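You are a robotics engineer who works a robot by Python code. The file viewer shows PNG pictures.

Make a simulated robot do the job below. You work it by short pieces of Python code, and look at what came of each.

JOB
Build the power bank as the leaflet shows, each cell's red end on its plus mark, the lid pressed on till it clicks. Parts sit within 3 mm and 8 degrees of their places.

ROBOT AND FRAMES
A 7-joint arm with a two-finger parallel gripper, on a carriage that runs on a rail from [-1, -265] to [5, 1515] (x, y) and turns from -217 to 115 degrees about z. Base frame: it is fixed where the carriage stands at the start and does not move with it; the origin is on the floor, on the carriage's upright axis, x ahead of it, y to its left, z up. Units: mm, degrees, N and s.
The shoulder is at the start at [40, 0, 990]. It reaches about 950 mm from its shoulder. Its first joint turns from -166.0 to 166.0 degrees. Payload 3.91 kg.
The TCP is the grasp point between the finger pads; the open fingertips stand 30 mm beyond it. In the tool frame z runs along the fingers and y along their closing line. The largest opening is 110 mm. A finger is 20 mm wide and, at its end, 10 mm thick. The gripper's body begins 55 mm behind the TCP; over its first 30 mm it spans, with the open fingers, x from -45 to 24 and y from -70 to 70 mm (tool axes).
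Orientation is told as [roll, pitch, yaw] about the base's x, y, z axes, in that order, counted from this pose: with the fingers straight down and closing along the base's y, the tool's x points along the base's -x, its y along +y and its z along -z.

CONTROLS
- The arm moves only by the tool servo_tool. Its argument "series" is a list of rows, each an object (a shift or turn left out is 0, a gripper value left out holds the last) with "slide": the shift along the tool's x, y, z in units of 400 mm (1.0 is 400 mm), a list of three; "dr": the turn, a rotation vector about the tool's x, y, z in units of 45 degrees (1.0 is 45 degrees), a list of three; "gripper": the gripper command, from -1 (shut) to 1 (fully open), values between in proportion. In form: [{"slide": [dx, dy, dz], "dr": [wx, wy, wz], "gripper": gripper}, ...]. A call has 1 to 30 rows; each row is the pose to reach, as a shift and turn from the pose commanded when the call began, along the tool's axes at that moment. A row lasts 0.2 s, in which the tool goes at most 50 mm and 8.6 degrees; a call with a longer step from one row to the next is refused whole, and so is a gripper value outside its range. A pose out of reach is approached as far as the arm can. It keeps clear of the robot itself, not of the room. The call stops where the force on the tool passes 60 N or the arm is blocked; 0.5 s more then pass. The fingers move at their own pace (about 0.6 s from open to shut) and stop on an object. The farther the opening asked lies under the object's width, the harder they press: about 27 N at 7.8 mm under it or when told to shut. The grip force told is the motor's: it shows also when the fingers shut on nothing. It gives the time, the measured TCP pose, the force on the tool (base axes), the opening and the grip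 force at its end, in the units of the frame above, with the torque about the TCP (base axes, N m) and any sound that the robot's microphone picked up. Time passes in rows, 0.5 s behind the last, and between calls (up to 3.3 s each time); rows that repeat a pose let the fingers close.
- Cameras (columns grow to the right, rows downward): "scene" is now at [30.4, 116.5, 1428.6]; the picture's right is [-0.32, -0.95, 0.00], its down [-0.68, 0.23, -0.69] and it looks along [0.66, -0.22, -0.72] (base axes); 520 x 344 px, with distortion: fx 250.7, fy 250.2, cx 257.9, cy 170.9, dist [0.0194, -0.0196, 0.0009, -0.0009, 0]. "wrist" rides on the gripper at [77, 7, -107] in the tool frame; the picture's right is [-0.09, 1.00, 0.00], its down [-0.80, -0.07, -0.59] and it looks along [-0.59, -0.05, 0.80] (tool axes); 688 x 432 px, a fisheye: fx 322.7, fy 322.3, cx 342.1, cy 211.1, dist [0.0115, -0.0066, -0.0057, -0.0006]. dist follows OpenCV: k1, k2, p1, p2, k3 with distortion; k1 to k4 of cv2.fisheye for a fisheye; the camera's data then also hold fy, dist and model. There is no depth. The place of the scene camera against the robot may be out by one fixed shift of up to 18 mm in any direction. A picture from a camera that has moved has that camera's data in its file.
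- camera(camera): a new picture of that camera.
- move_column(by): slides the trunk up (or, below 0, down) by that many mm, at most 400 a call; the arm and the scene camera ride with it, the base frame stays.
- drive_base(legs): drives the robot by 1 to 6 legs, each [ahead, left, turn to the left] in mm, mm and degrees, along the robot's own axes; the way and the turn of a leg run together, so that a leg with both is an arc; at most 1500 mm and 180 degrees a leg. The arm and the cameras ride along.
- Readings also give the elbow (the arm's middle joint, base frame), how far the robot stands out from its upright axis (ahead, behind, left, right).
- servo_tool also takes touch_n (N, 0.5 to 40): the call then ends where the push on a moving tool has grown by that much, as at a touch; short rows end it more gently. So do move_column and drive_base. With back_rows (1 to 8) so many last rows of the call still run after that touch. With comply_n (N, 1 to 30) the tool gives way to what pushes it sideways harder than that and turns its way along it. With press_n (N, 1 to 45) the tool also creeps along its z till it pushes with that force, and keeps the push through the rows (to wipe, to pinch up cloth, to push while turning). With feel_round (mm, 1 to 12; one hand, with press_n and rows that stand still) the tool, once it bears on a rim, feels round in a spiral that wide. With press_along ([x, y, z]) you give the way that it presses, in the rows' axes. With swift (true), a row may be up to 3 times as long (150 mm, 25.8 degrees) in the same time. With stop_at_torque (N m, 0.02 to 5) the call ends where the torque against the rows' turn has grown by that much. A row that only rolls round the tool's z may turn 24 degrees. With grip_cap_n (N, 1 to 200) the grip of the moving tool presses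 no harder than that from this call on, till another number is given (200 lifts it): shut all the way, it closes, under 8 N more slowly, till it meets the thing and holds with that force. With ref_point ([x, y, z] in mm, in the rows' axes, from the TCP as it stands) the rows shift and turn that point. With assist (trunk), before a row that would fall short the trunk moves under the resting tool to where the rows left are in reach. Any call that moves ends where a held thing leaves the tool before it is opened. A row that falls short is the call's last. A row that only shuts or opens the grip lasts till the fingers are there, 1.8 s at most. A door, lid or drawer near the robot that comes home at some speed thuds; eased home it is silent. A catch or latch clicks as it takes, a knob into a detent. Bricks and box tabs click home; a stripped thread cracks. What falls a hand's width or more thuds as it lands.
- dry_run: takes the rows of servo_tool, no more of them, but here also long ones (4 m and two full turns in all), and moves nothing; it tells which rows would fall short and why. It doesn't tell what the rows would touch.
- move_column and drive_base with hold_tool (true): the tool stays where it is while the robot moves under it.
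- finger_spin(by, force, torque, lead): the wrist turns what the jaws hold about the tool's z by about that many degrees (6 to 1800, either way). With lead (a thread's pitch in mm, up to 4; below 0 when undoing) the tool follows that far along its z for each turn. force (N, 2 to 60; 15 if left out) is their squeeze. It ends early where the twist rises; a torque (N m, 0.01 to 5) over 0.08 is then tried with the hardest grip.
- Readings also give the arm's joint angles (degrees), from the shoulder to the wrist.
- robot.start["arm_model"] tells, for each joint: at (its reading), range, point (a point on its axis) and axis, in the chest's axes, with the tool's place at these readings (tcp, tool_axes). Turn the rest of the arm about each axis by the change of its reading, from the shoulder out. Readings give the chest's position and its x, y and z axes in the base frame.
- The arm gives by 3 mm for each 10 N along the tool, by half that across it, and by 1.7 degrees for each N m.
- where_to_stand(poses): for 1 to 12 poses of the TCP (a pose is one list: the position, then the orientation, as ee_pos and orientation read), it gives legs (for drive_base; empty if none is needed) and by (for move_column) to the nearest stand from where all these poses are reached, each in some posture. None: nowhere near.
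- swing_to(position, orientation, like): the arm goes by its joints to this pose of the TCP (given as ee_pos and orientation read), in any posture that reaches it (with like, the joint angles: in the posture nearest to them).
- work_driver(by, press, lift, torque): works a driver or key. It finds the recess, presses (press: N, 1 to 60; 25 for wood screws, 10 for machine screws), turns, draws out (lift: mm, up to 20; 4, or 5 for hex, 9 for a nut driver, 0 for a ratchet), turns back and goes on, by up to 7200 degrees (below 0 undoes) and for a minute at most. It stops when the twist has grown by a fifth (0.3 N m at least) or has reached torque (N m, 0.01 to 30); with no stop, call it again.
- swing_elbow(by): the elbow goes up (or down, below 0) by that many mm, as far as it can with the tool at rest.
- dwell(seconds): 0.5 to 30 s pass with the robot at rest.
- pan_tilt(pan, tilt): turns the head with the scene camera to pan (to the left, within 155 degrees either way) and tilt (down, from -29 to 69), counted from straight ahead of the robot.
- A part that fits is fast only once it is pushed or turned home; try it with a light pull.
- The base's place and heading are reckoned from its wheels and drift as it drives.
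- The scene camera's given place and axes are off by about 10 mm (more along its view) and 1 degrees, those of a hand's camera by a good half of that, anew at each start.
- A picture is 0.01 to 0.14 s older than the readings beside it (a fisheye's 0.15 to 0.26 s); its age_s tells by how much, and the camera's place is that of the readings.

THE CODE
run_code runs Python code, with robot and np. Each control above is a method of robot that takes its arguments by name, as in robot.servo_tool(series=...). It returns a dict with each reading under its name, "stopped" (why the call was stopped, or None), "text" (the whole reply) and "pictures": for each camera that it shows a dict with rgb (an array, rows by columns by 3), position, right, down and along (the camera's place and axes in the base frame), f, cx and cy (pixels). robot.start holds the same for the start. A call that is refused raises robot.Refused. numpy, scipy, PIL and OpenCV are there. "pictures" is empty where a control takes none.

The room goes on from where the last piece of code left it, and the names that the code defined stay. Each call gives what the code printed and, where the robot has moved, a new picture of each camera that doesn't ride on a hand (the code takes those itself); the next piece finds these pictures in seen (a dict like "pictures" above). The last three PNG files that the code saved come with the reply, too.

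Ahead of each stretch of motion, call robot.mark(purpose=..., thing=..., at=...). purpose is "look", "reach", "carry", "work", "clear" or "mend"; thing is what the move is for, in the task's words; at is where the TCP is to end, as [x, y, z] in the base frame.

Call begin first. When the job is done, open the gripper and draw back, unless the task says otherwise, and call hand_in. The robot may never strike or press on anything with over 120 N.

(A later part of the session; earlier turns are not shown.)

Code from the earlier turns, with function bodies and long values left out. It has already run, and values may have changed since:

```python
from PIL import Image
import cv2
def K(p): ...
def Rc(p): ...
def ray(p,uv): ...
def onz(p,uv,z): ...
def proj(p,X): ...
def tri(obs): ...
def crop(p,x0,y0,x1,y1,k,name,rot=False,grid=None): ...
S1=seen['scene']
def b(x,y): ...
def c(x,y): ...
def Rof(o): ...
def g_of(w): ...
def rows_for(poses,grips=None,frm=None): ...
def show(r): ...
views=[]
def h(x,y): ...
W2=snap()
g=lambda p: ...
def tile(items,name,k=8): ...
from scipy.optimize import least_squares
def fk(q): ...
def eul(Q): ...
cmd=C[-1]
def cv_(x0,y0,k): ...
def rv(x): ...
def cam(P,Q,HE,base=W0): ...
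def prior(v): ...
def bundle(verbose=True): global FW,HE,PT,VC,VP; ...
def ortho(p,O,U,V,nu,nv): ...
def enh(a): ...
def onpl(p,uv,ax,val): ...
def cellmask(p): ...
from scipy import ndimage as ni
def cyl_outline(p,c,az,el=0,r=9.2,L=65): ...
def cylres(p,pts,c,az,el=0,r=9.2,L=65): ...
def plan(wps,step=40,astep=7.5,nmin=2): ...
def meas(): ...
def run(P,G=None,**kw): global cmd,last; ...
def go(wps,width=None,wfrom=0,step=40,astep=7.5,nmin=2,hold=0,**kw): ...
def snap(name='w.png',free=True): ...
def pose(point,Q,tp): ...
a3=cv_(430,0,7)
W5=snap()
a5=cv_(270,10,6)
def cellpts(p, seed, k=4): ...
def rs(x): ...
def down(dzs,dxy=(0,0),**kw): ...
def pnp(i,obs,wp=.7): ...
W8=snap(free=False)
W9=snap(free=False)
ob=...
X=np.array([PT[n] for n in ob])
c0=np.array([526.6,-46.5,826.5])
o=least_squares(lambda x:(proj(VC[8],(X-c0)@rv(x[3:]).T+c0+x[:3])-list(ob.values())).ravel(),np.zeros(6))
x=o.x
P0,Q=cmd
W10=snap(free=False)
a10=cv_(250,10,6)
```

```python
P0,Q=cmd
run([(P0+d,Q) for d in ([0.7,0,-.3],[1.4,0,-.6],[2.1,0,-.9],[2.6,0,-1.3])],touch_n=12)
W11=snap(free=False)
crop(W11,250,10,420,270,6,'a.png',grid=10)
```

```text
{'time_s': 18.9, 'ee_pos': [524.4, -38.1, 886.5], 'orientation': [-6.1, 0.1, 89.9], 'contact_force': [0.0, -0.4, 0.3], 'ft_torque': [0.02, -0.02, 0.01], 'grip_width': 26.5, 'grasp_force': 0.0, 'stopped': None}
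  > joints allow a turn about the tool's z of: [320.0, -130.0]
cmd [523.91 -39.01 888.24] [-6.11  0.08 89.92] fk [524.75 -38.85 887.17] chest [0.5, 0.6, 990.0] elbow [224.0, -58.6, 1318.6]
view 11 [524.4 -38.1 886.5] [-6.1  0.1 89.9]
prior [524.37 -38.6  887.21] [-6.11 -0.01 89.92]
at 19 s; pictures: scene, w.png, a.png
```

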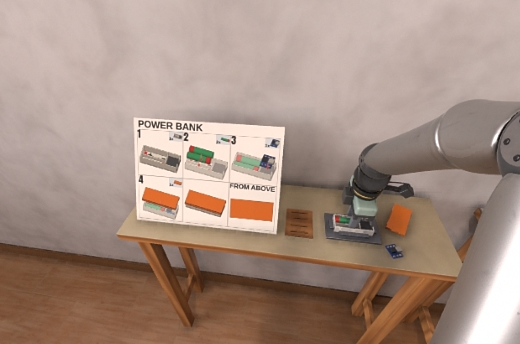

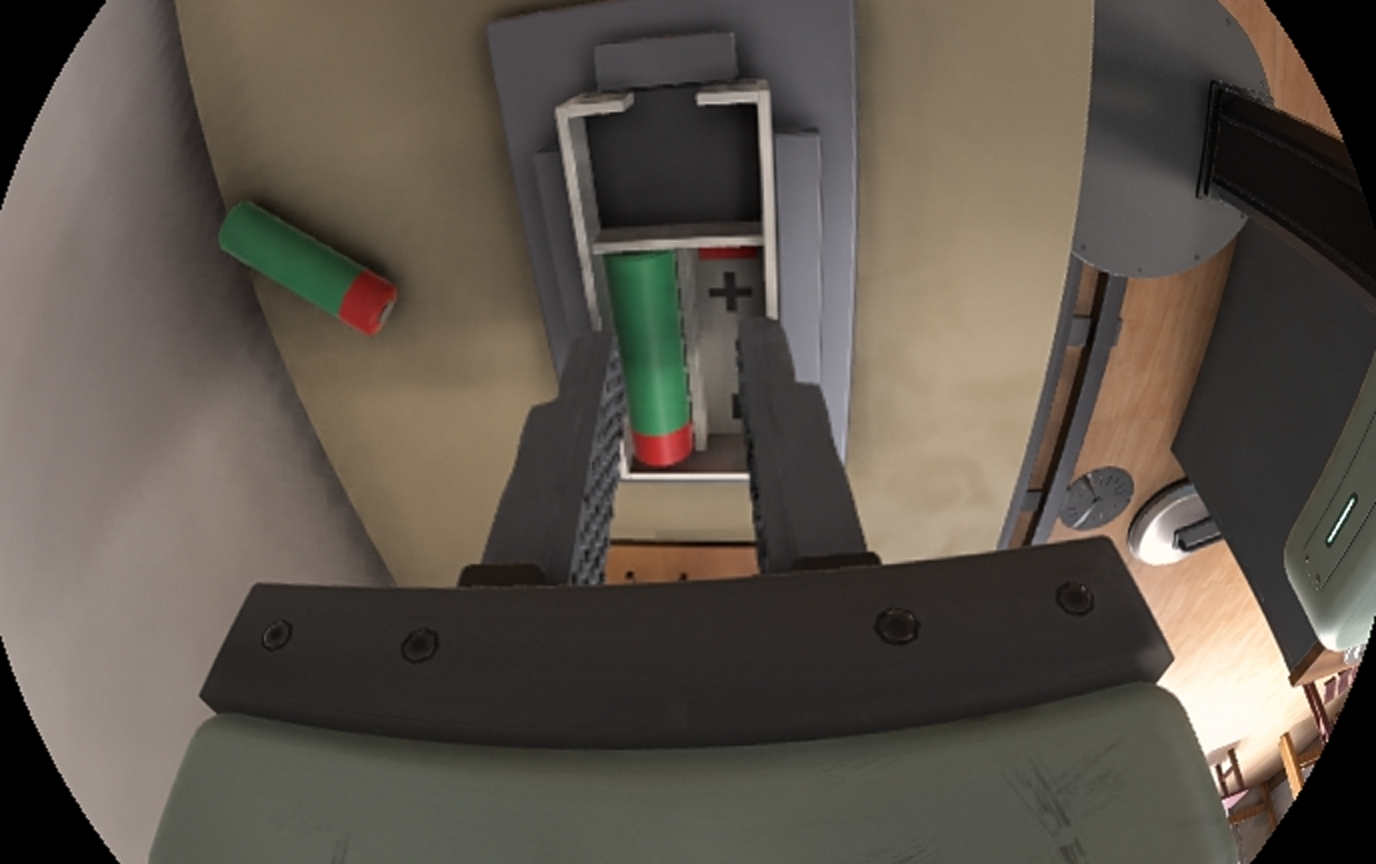

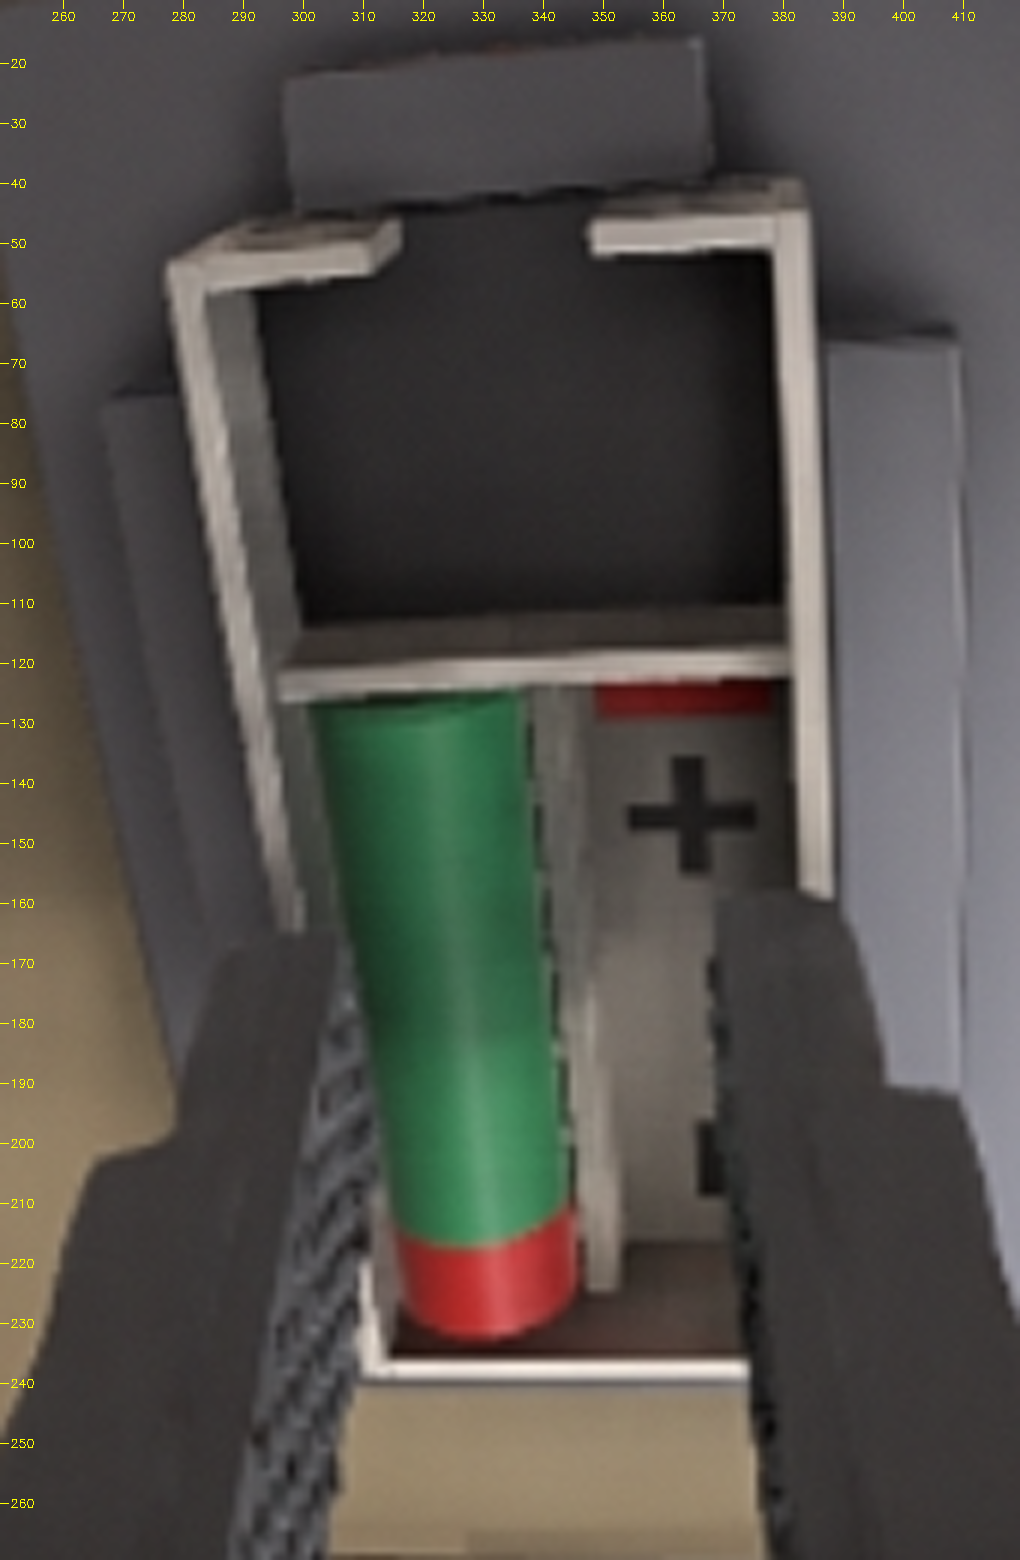

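```python
pnp(11,{'blk_n1':a10(960,343),'blk_r1':a10(283,80),'blk_r2':a10(703,36),'plate_fr':h(489,25)})
def casefit(i,ob):
    X=np.array([PT[n] for n in ob])
    o=least_squares(lambda x:np.r_[(proj(VC[i],(X-c0)@rv(x[3:]).T+c0+x[:3])-list(ob.values())).ravel()],np.zeros(6));print('case moved',o.x,o.fun);return o.x
casefit(11,{n:a10(*u) for n,u in dict(case_fr=(165,264),case_nr=(809,210),case_fl=(364,1378),notch_f=(371,274),notch_n=(592,256),plus_n=(692,816)).items()})
def maskpts(p,seed,k=4):
    a=cv2.resize(p['rgb'],None,fx=k,fy=k,interpolation=cv2.INTER_CUBIC)
    m=ni.binary_closing(cellmask({'rgb':a}),iterations=2*k);l,n=ni.label(m);m=ni.binary_fill_holes(l==l[int(seed[1]*k),int(seed[0]*k)])
    cs,_=cv2.findContours(m.astype(np.uint8),cv2.RETR_EXTERNAL,cv2.CHAIN_APPROX_NONE);cc=max(cs,key=len)[:,0,:].astype(float)
    return (cc[::3]+.5)/k-.5
q=maskpts(W11,(322,160));q=q[(q[:,1]>131)]
o=least_squares(lambda x:cylres(VC[11],q,x[:3],x[3],0,8.7,63),[537,-29,838,90],loss='soft_l1',f_scale=.5);print('cell1',o.x,np.std(o.fun))
for i,sd in((2,(180,140)),(5,(155,108)),(8,(145,115)),(11,(145,128))):
    q=maskpts(views[i],sd)
    o=least_squares(lambda x:cylres(VC[i],q,[x[0],x[1],826.4],x[2],0,x[3],x[4]),[651,-62,143,8.7,63],loss='soft_l1',f_scale=.5);print(i,o.x,np.std(o.fun))
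Q3=Rof([0,0,-37.2])@rv([5,0,0])@rv([0,-7,0])
print(Q3[:,2],eul(Q3))
g2=pose([651.3,-62.5,826.4],Q3,[-8,0,27]);print(g2)
for b_ in([-24,56,-55],[-45,30,-55],[-45,56,-55],[-10,22,30],[10,-22,30],[10,22,30]): print(b_,np.array(g2[:3])+Q3@b_)
pre2=pose([651.3,-62.5,826.4],Q3,[-8,0,62])
P=plan([list(cmd[0]+[5,0,16])+list(eul(cmd[1])+[0,0,-6]),pre2],astep=8);print(len(P));print(robot.dry_run(series=rows_for(P,frm=cmd))['text'])
```

```text
pnp [523.88 -38.91 887.91] [-6.12  0.05 89.88] [ 0.63 -0.14  0.42 -0.57 -0.65  0.76 -0.4  -0.08]
case moved [ 0.34  0.32  0.46  0.1  -0.53 -0.42] [ 0.11 -0.21  0.22  0.02  0.17  0.03 -0.03  0.02 -0.3   0.13 -0.17  0.01]
cell1 [538.74 -24.87 834.81  89.39] 0.5434162153892297
2 [651.03 -62.33 142.81   8.71  63.56] 0.26504600199641626
5 [651.48 -62.99 142.78   8.73  62.76] 0.48879377420130554
8 [651.78 -63.17 142.67   8.73  63.08] 0.5905388474067723
11 [652.51 -62.58 142.99   8.72  62.94] 0.5007624453873937
[ 0.04 -0.14 -0.99] [ -5.04  -6.97 -36.59]
[np.float64(643.7150649715227), np.float64(-53.917099891390194), np.float64(852.1255240245831), np.float64(-5.037356645808814), np.float64(-6.973230326665596), np.float64(-36.586879517796476)]
[-24, 56, -55] [694.11 -15.84 904.54]
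[-45, 30, -55] [695.19 -48.89 909.36]
[-45, 56, -55] [710.85 -28.26 907.09]
[-10, 22, 30] [666.28 -46.65 821.76]
[10, -22, 30] [623.84 -69.74 823.17]
[10, 22, 30] [650.34 -34.82 819.33]
18
every row is in reach
at 19 s; pictures: scene
```

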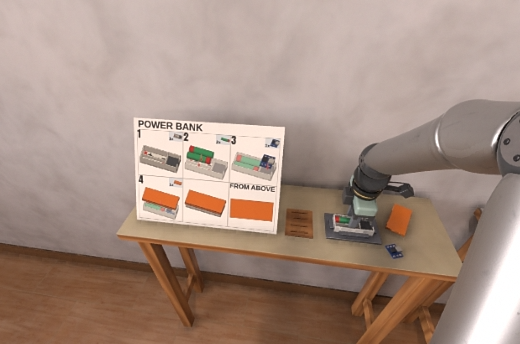

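```python
sob={'wood_nr':b(330,585),'wood_fr':b(322,312),'plate_nl':b(462,576),'plate_fl':b(443,328),'plate_fr':b(950,382),'plate_nr':b(1022,632),'case_fl':b(538,338),'case_nl':b(545,472),'case_fr':b(914,382),'case_nr':b(944,507),'lid_fl':b(1152,234),'lid_fr':b(1326,300),'lid_nr':b(1246,560),'brd_fl':b(1048,655)}
def scam(x):
    d=dict(S1);R=rv(x[3:])@Rc(S1);d.update(position=S1['position']+x[:3],right=R[:,0],down=R[:,1],along=R[:,2]);return d
o=least_squares(lambda x:np.r_[x[:3]/12,x[3:]/1,((proj(scam(x),[PT[n] for n in sob])-list(sob.values()))/.5).ravel()],np.zeros(6));print(o.x,o.fun[6:]*.5);SC=scam(o.x)
im=cv2.resize(seen['scene']['rgb'][150:250,315:415],None,fx=11,fy=11,interpolation=cv2.INTER_CUBIC).copy()
def box(lo,hi,col):
    import itertools
    V=np.array(list(itertools.product(*zip(lo,hi))),float);U=(proj(SC,V@cmd[1].T+cmd[0])+.5-[315,150])*11
    for i in range(8):
        for j in range(i):
            if bin(i^j).count('1')==1: cv2.line(im,tuple(map(int,U[i])),tuple(map(int,U[j])),col,1)
box([-24,-55,-100],[24,55,-55],(255,255,0));box([-45,-30,-90],[-24,30,-55],(255,0,255))
Image.fromarray(im).save('a.png')
```

```text
[ 11.68 -26.21  -2.94   1.48  -0.75   0.89] [-0.47 -0.19 -0.06 -0.12 -0.35 -0.36  0.31 -0.07  1.25 -0.42 -0.02  0.57
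 -0.13  0.51  0.35 -0.05  0.45 -0.2   0.43  0.51 -0.38 -0.27 -1.17  0.34
 -0.52 -0.31  0.37  0.01]
at 19 s; pictures: a.png
```

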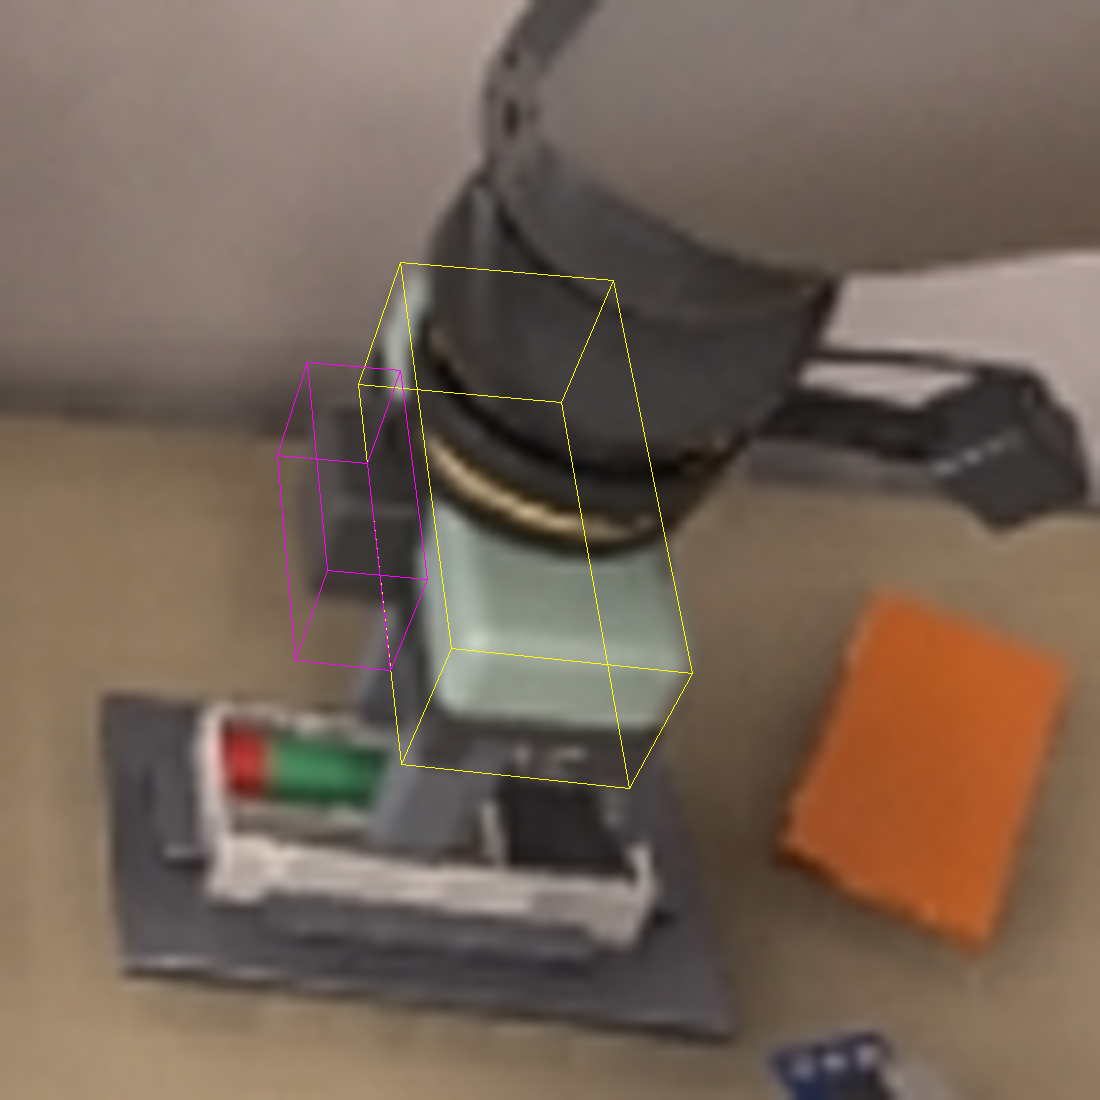

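```python
BODY=np.array([[sx*24,sy*57,z] for sx in(-1,1) for sy in(-1,1) for z in(-55,-105)]+[[-45,18,-55],[-45,-18,-55],[100,25,-105],[100,-10,-105]],float)
def maxx(P): return max((BODY@Q.T+p)[:,0].max() for p,Q in P)
Q3=Rof([0,0,-37.2])@rv([-5,0,0])@rv([0,-7,0])
C2=[651.5,-62.8,826.4]
g2=pose(C2,Q3,[-8,0,28]);pre2=pose(C2,Q3,[-8,0,60])
wp=[list(cmd[0]+[8,0,12])+list(eul(cmd[1])+[0,0,-8]),pre2]
P=plan(wp,astep=8);print(Q3[:,2],maxx(P),maxx([(np.array(g2[:3]),Q3)]),g2,pre2)
assert maxx(P)<690
robot.mark(purpose='reach',thing='second cell',at=[round(float(v)) for v in g2[:3]])
go(wp,width=36,wfrom=3,astep=8)
W12=snap()
q=maskpts(W12,(338,175))
o=least_squares(lambda x:cylres(VC[12],q,[x[0],x[1],826.4],x[2],0,x[3],x[4]),[651,-62,143,8.7,63],loss='soft_l1',f_scale=.5);print(o.x,np.std(o.fun))
```

```text
[ 0.15 -0.   -0.99] 681.1997247543916 685.9796955647406 [np.float64(641.0441584457635), np.float64(-57.79780906379071), np.float64(853.1142932384596), np.float64(5.037356645808814), np.float64(-6.973230326665596), np.float64(-37.81312048220352)] [np.float64(636.2641876354145), np.float64(-57.64493217567217), np.float64(884.754908082506), np.float64(5.037356645808814), np.float64(-6.973230326665596), np.float64(-37.81312048220352)]
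{'time_s': 23.0, 'ee_pos': [639.2, -57.4, 883.9], 'orientation': [5.2, -6.7, -38.0], 'contact_force': [0.0, 0.6, 0.4], 'ft_torque': [0.03, 0.01, -0.01], 'grip_width': 36.1, 'grasp_force': 0.2, 'stopped': None}
  > joints allow a turn about the tool's z of: [180.0, -240.0]
cmd [636.26 -57.64 884.75] [  5.04  -6.97 -37.81] fk [637.97 -58.44 884.84] chest [0.7, 0.6, 990.0] elbow [302.1, -8.7, 1272.6]
view 12 [639.2 -57.4 883.9] [  5.2  -6.7 -38. ]
prior [637.17 -58.24 884.27] [  5.1   -6.79 -37.94]
[651.92 -64.31 141.8    8.63  63.64] 1.7215685693415983
at 23 s; pictures: scene, w.png
```

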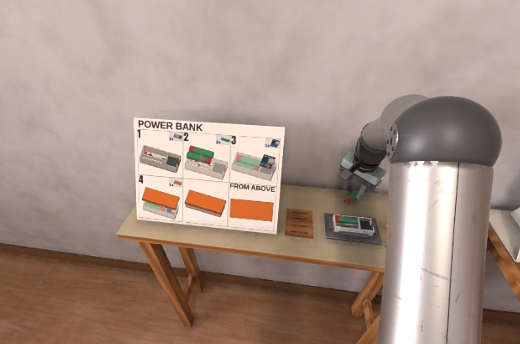

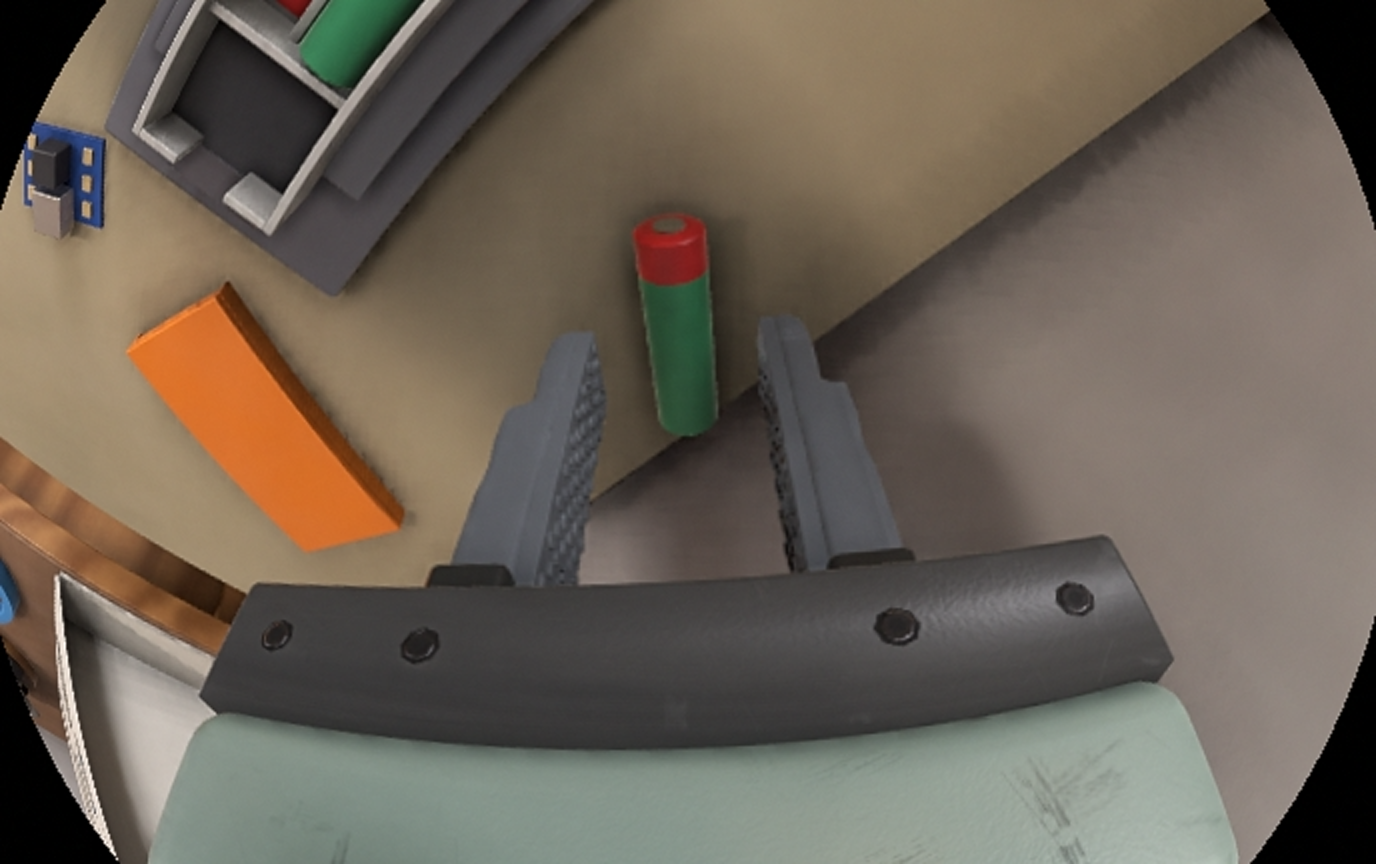

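```python
tile([(W12,0,50,70,80),(W12,60,50,70,80)],'a.png',k=11)
crop(W12,55,130,215,285,8,'b.png',grid=10)
crop(W12,280,95,400,230,8,'c.png',grid=10)
q=q[q[:,1]>114]
oo=[(2,maskpts(W2,(180,140))),(5,maskpts(W5,(155,108))),(8,maskpts(W8,(145,115))),(12,q)]
o=least_squares(lambda x:np.concatenate([cylres(VC[i],q_,x[:3],x[3],0,x[4],x[5]) for i,q_ in oo]),[651,-62,826,143,8.7,63],loss='soft_l1',f_scale=.5);print(o.x,np.std(o.fun))
o=least_squares(lambda x:cylres(VC[12],q,[x[0],x[1],826.4],x[2],0,x[3],63.3),[651,-62,143,8.7],loss='soft_l1',f_scale=.5);print(o.x,np.std(o.fun))
print('tool',VP[12][1].T@(np.array([o.x[0],o.x[1],826.4])-VP[12][0]))
```

```text
[650.64 -63.34 827.63 142.41   8.64  62.61] 1.163991971070884
[652.48 -64.76 141.81   8.57] 1.3962249018634536
tool [-9.13 -1.02 59.51]
at 23 s; pictures: a.png, b.png, c.png
```

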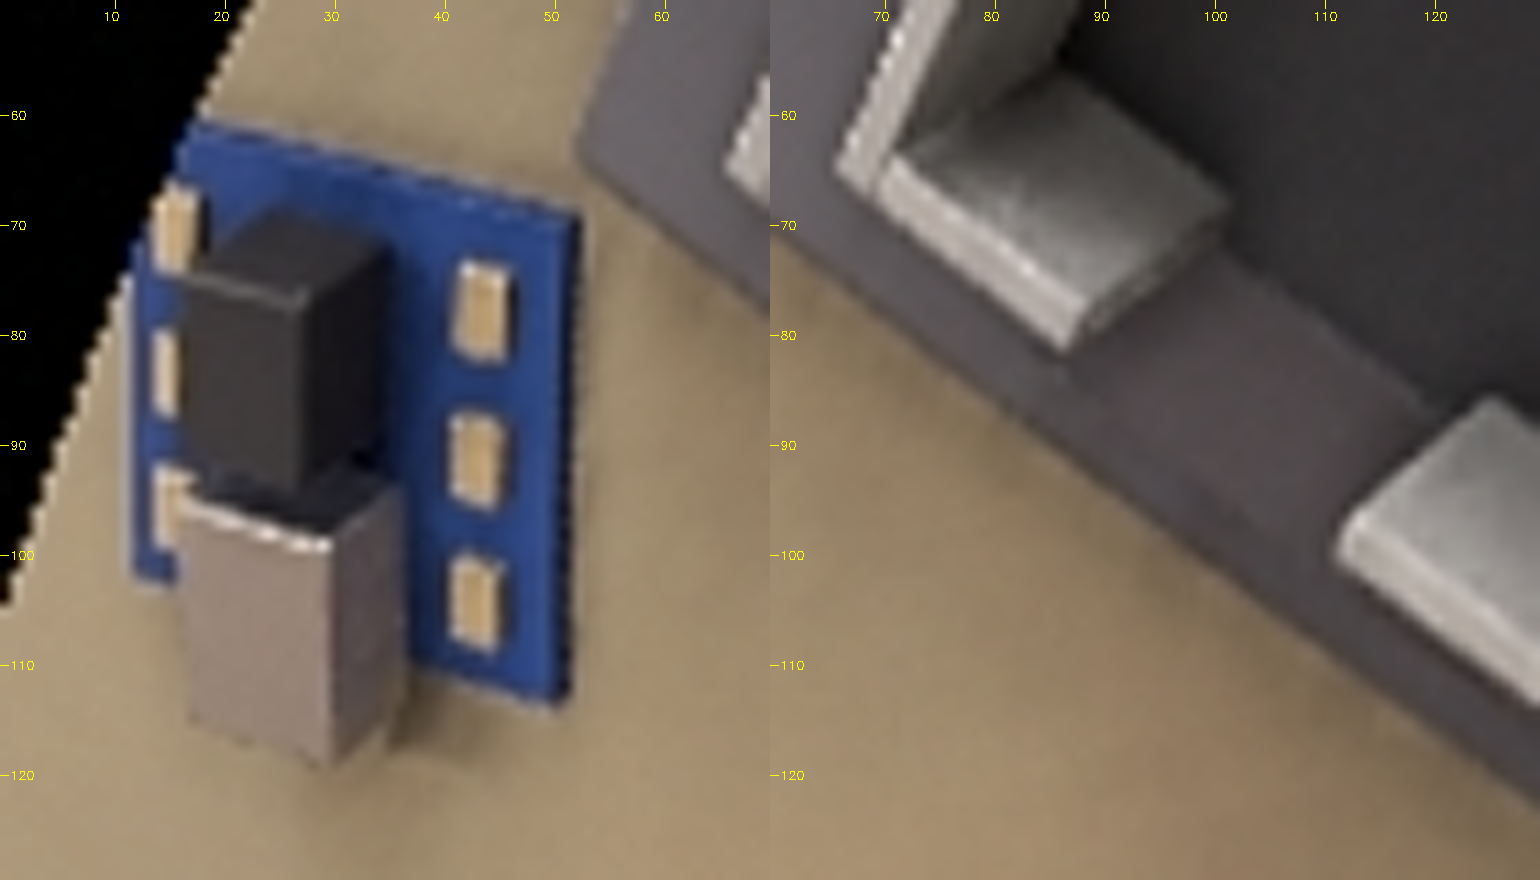

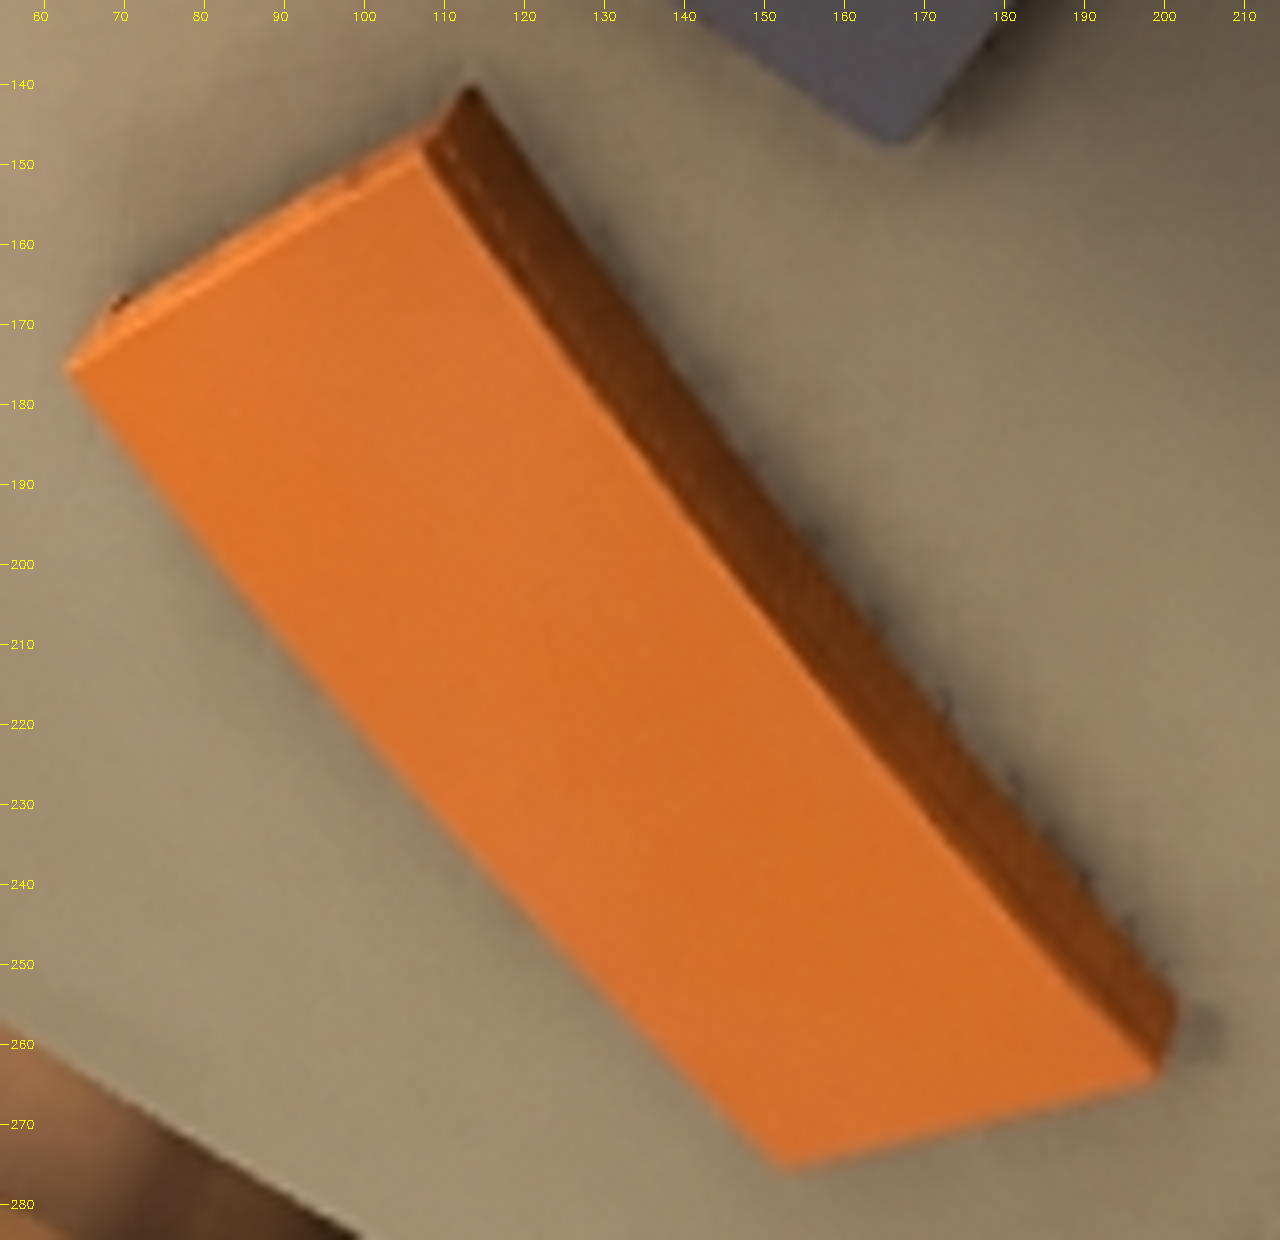

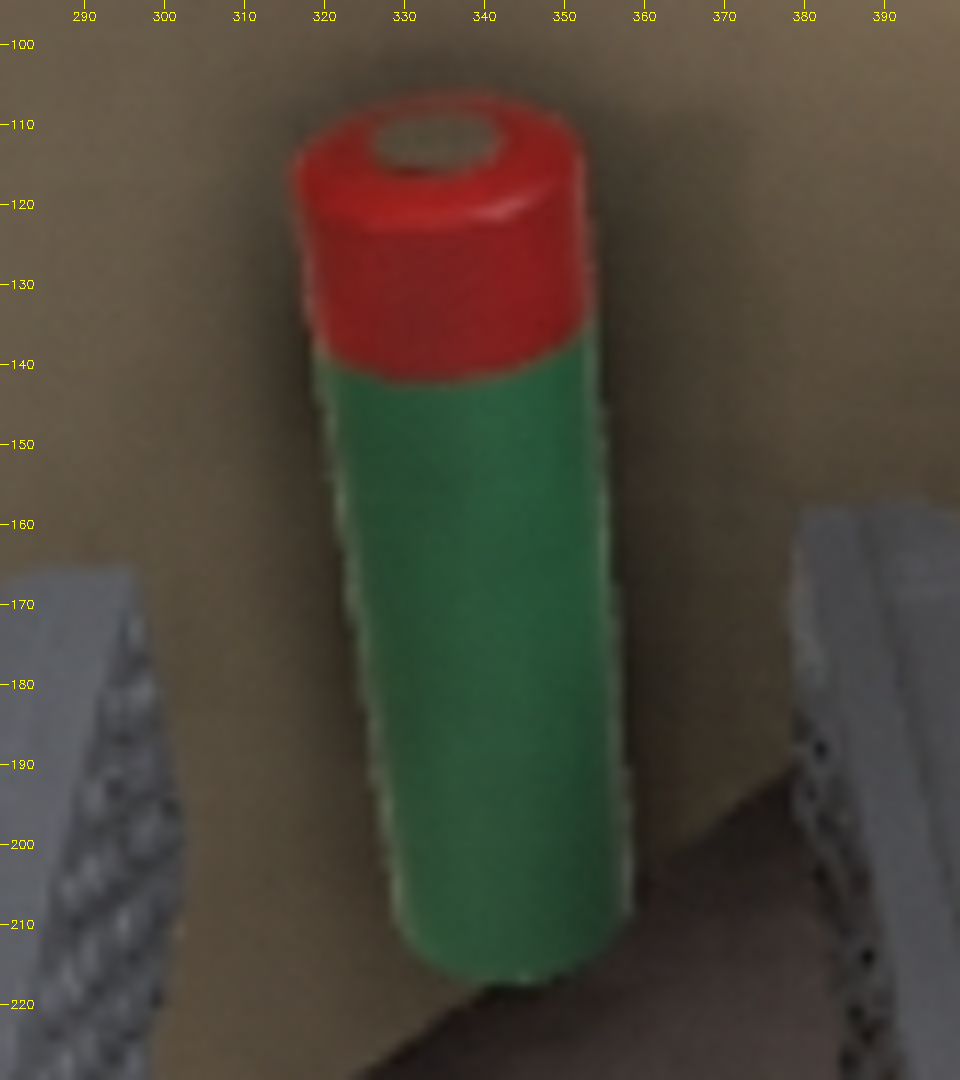

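```python
g2b=pose(C2,Q3,[-8,0.4,27.7])
P=plan([g2b],step=12);G=[g_of(28)]*len(P)
P+=[P[-1]]*2;G+=[g_of(28),-1]
run(P,G)
W13=snap()
crop(W13,270,100,410,290,7,'a.png',grid=10)
```

```text
{'time_s': 24.8, 'ee_pos': [641.5, -59.1, 852.5], 'orientation': [5.0, -6.6, -37.7], 'contact_force': [-1.1, 0.3, 1.9], 'ft_torque': [-0.04, 0.02, 0.01], 'grip_width': 16.4, 'grasp_force': 26.8, 'stopped': None}
  > mean force: [-0.09, -0.39, 1.21]
  > joints allow a turn about the tool's z of: [180.0, -240.0]
cmd [640.85 -58.12 852.78] [  5.04  -6.97 -37.81] fk [641.99 -59.32 853.09] chest [0.5, 0.6, 990.0] elbow [313.3, -8.3, 1253.6]
view 13 [641.5 -59.1 852.5] [  5.   -6.6 -37.7]
prior [640.31 -58.59 852.68] [  5.02  -6.78 -37.74]
at 25 s; pictures: scene, w.png, a.png
```

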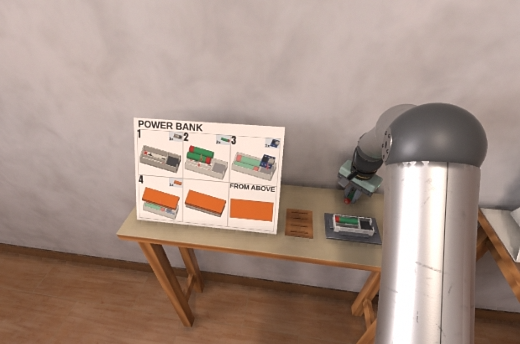

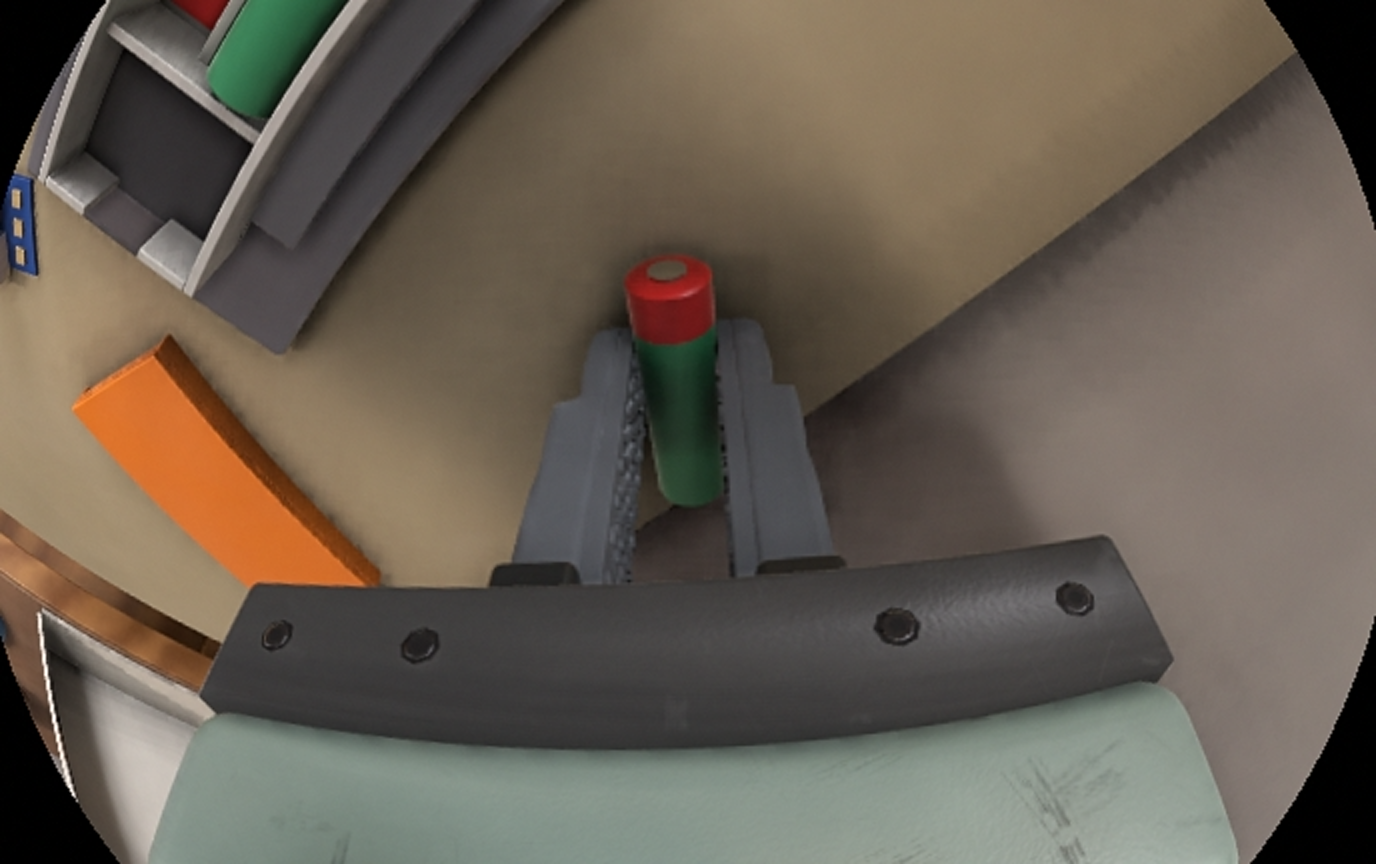

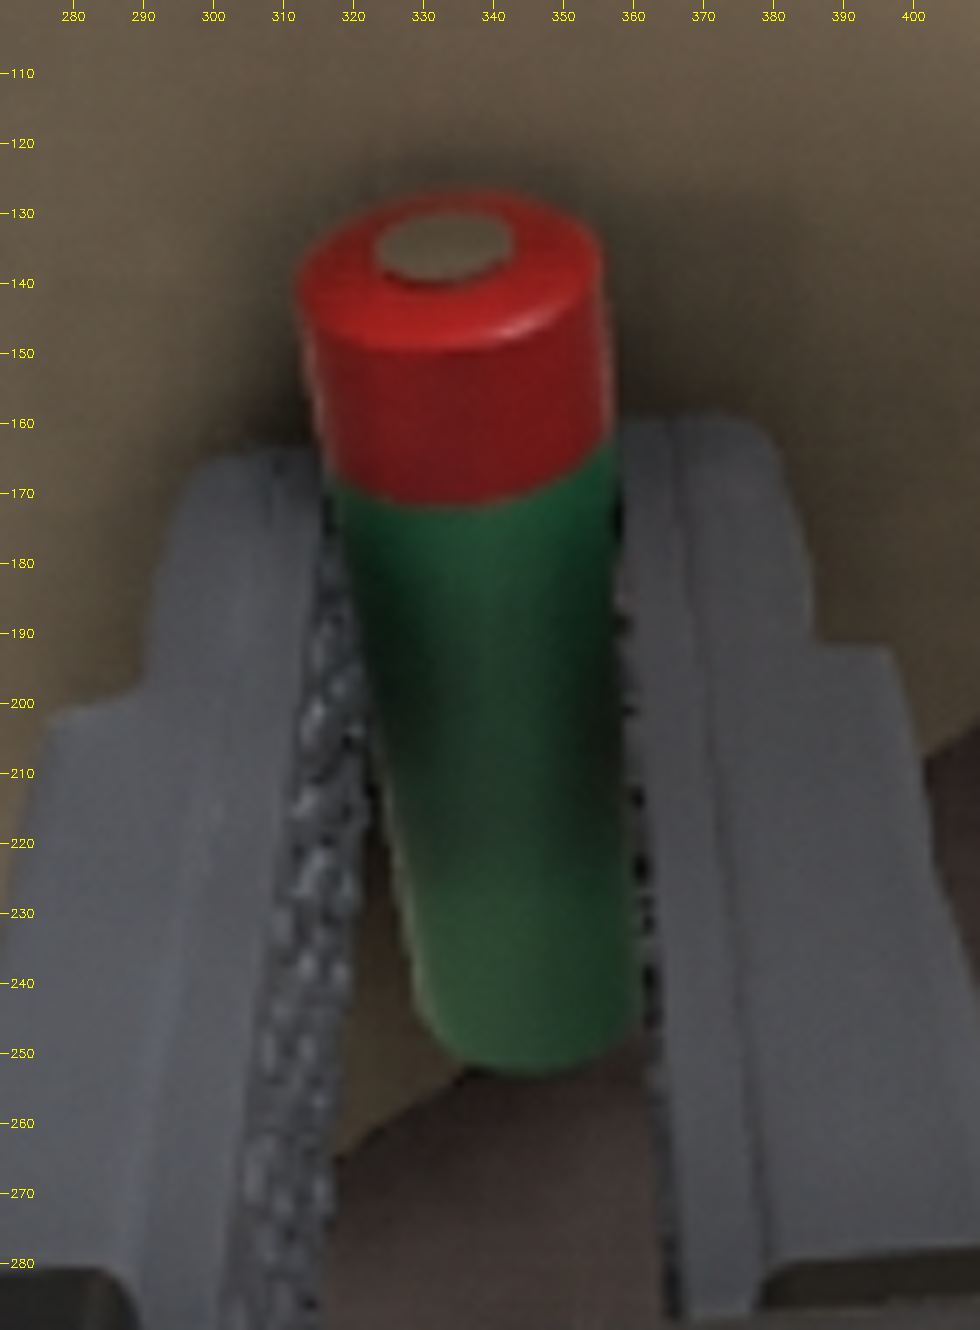

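```python
a13=cv_(270,100,7)
P_,Q_=VP[13]
nub=Q_.T@(onz(VC[13],[a13(444,246)],826.5)[0]-P_);fl=Q_.T@(onz(VC[13],[a13(535,1076)],835.2)[0]-[0,0,8.7]-P_)
print(nub,fl,np.linalg.norm(nub-fl));mid=(nub+fl)/2;mid[1]=0
Q4=Rof([0,0,89.8])@rv([-3,0,0])@rv([0,-6.8,0])
print('ends',Q4@(nub-mid),Q4@(fl-mid))
w3=pose([516.3,-29.3,865],Q4,mid)
w1=list(cmd[0]+[-6,0,22])+list(eul(cmd[1])+[0,0,6])
w2=[585,-50,896,5,-5,22]
print(w3,maxx(plan([w1,w2,w3],astep=8)))
w2[3:5]=(np.array(w1[3:5])+w3[3:5])/2
robot.mark(purpose='carry',thing='second cell',at=[round(float(v)) for v in np.array(w3[:3])-[0,0,10]])
go([w1,w2,w3],astep=8,step=20)
W14=snap()
crop(W14,240,20,410,280,6,'a.png',grid=10)
```

```text
[25.95 -0.08 23.36] [-39.51  -1.27  31.07] 65.92530369748782
ends [ -0.03 -32.96  -0.05] [ 1.39 32.95 -0.02]
[np.float64(517.6377132242178), np.float64(-39.26184181320142), np.float64(891.1884477917324), np.float64(3.021213744111247), np.float64(-6.790636924520396), np.float64(89.4424397327974)] 680.3605822806727
{'time_s': 28.8, 'ee_pos': [518.1, -39.0, 889.6], 'orientation': [3.0, -6.9, 89.5], 'contact_force': [-0.5, -0.1, -0.6], 'ft_torque': [-0.03, 0.0, -0.01], 'grip_width': 16.4, 'grasp_force': 27.0, 'stopped': None}
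  > joints allow a turn about the tool's z of: [320.0, -130.0]
cmd [517.64 -39.26 891.19] [ 3.02 -6.79 89.44] fk [519.06 -39.03 890.89] chest [0.6, 0.6, 990.0] elbow [238.6, -83.5, 1305.1]
view 14 [518.1 -39.  889.6] [ 3.  -6.9 89.5]
prior [518.25 -39.84 890.43] [ 2.96 -6.85 89.5 ]
at 29 s; pictures: scene, w.png, a.png
```

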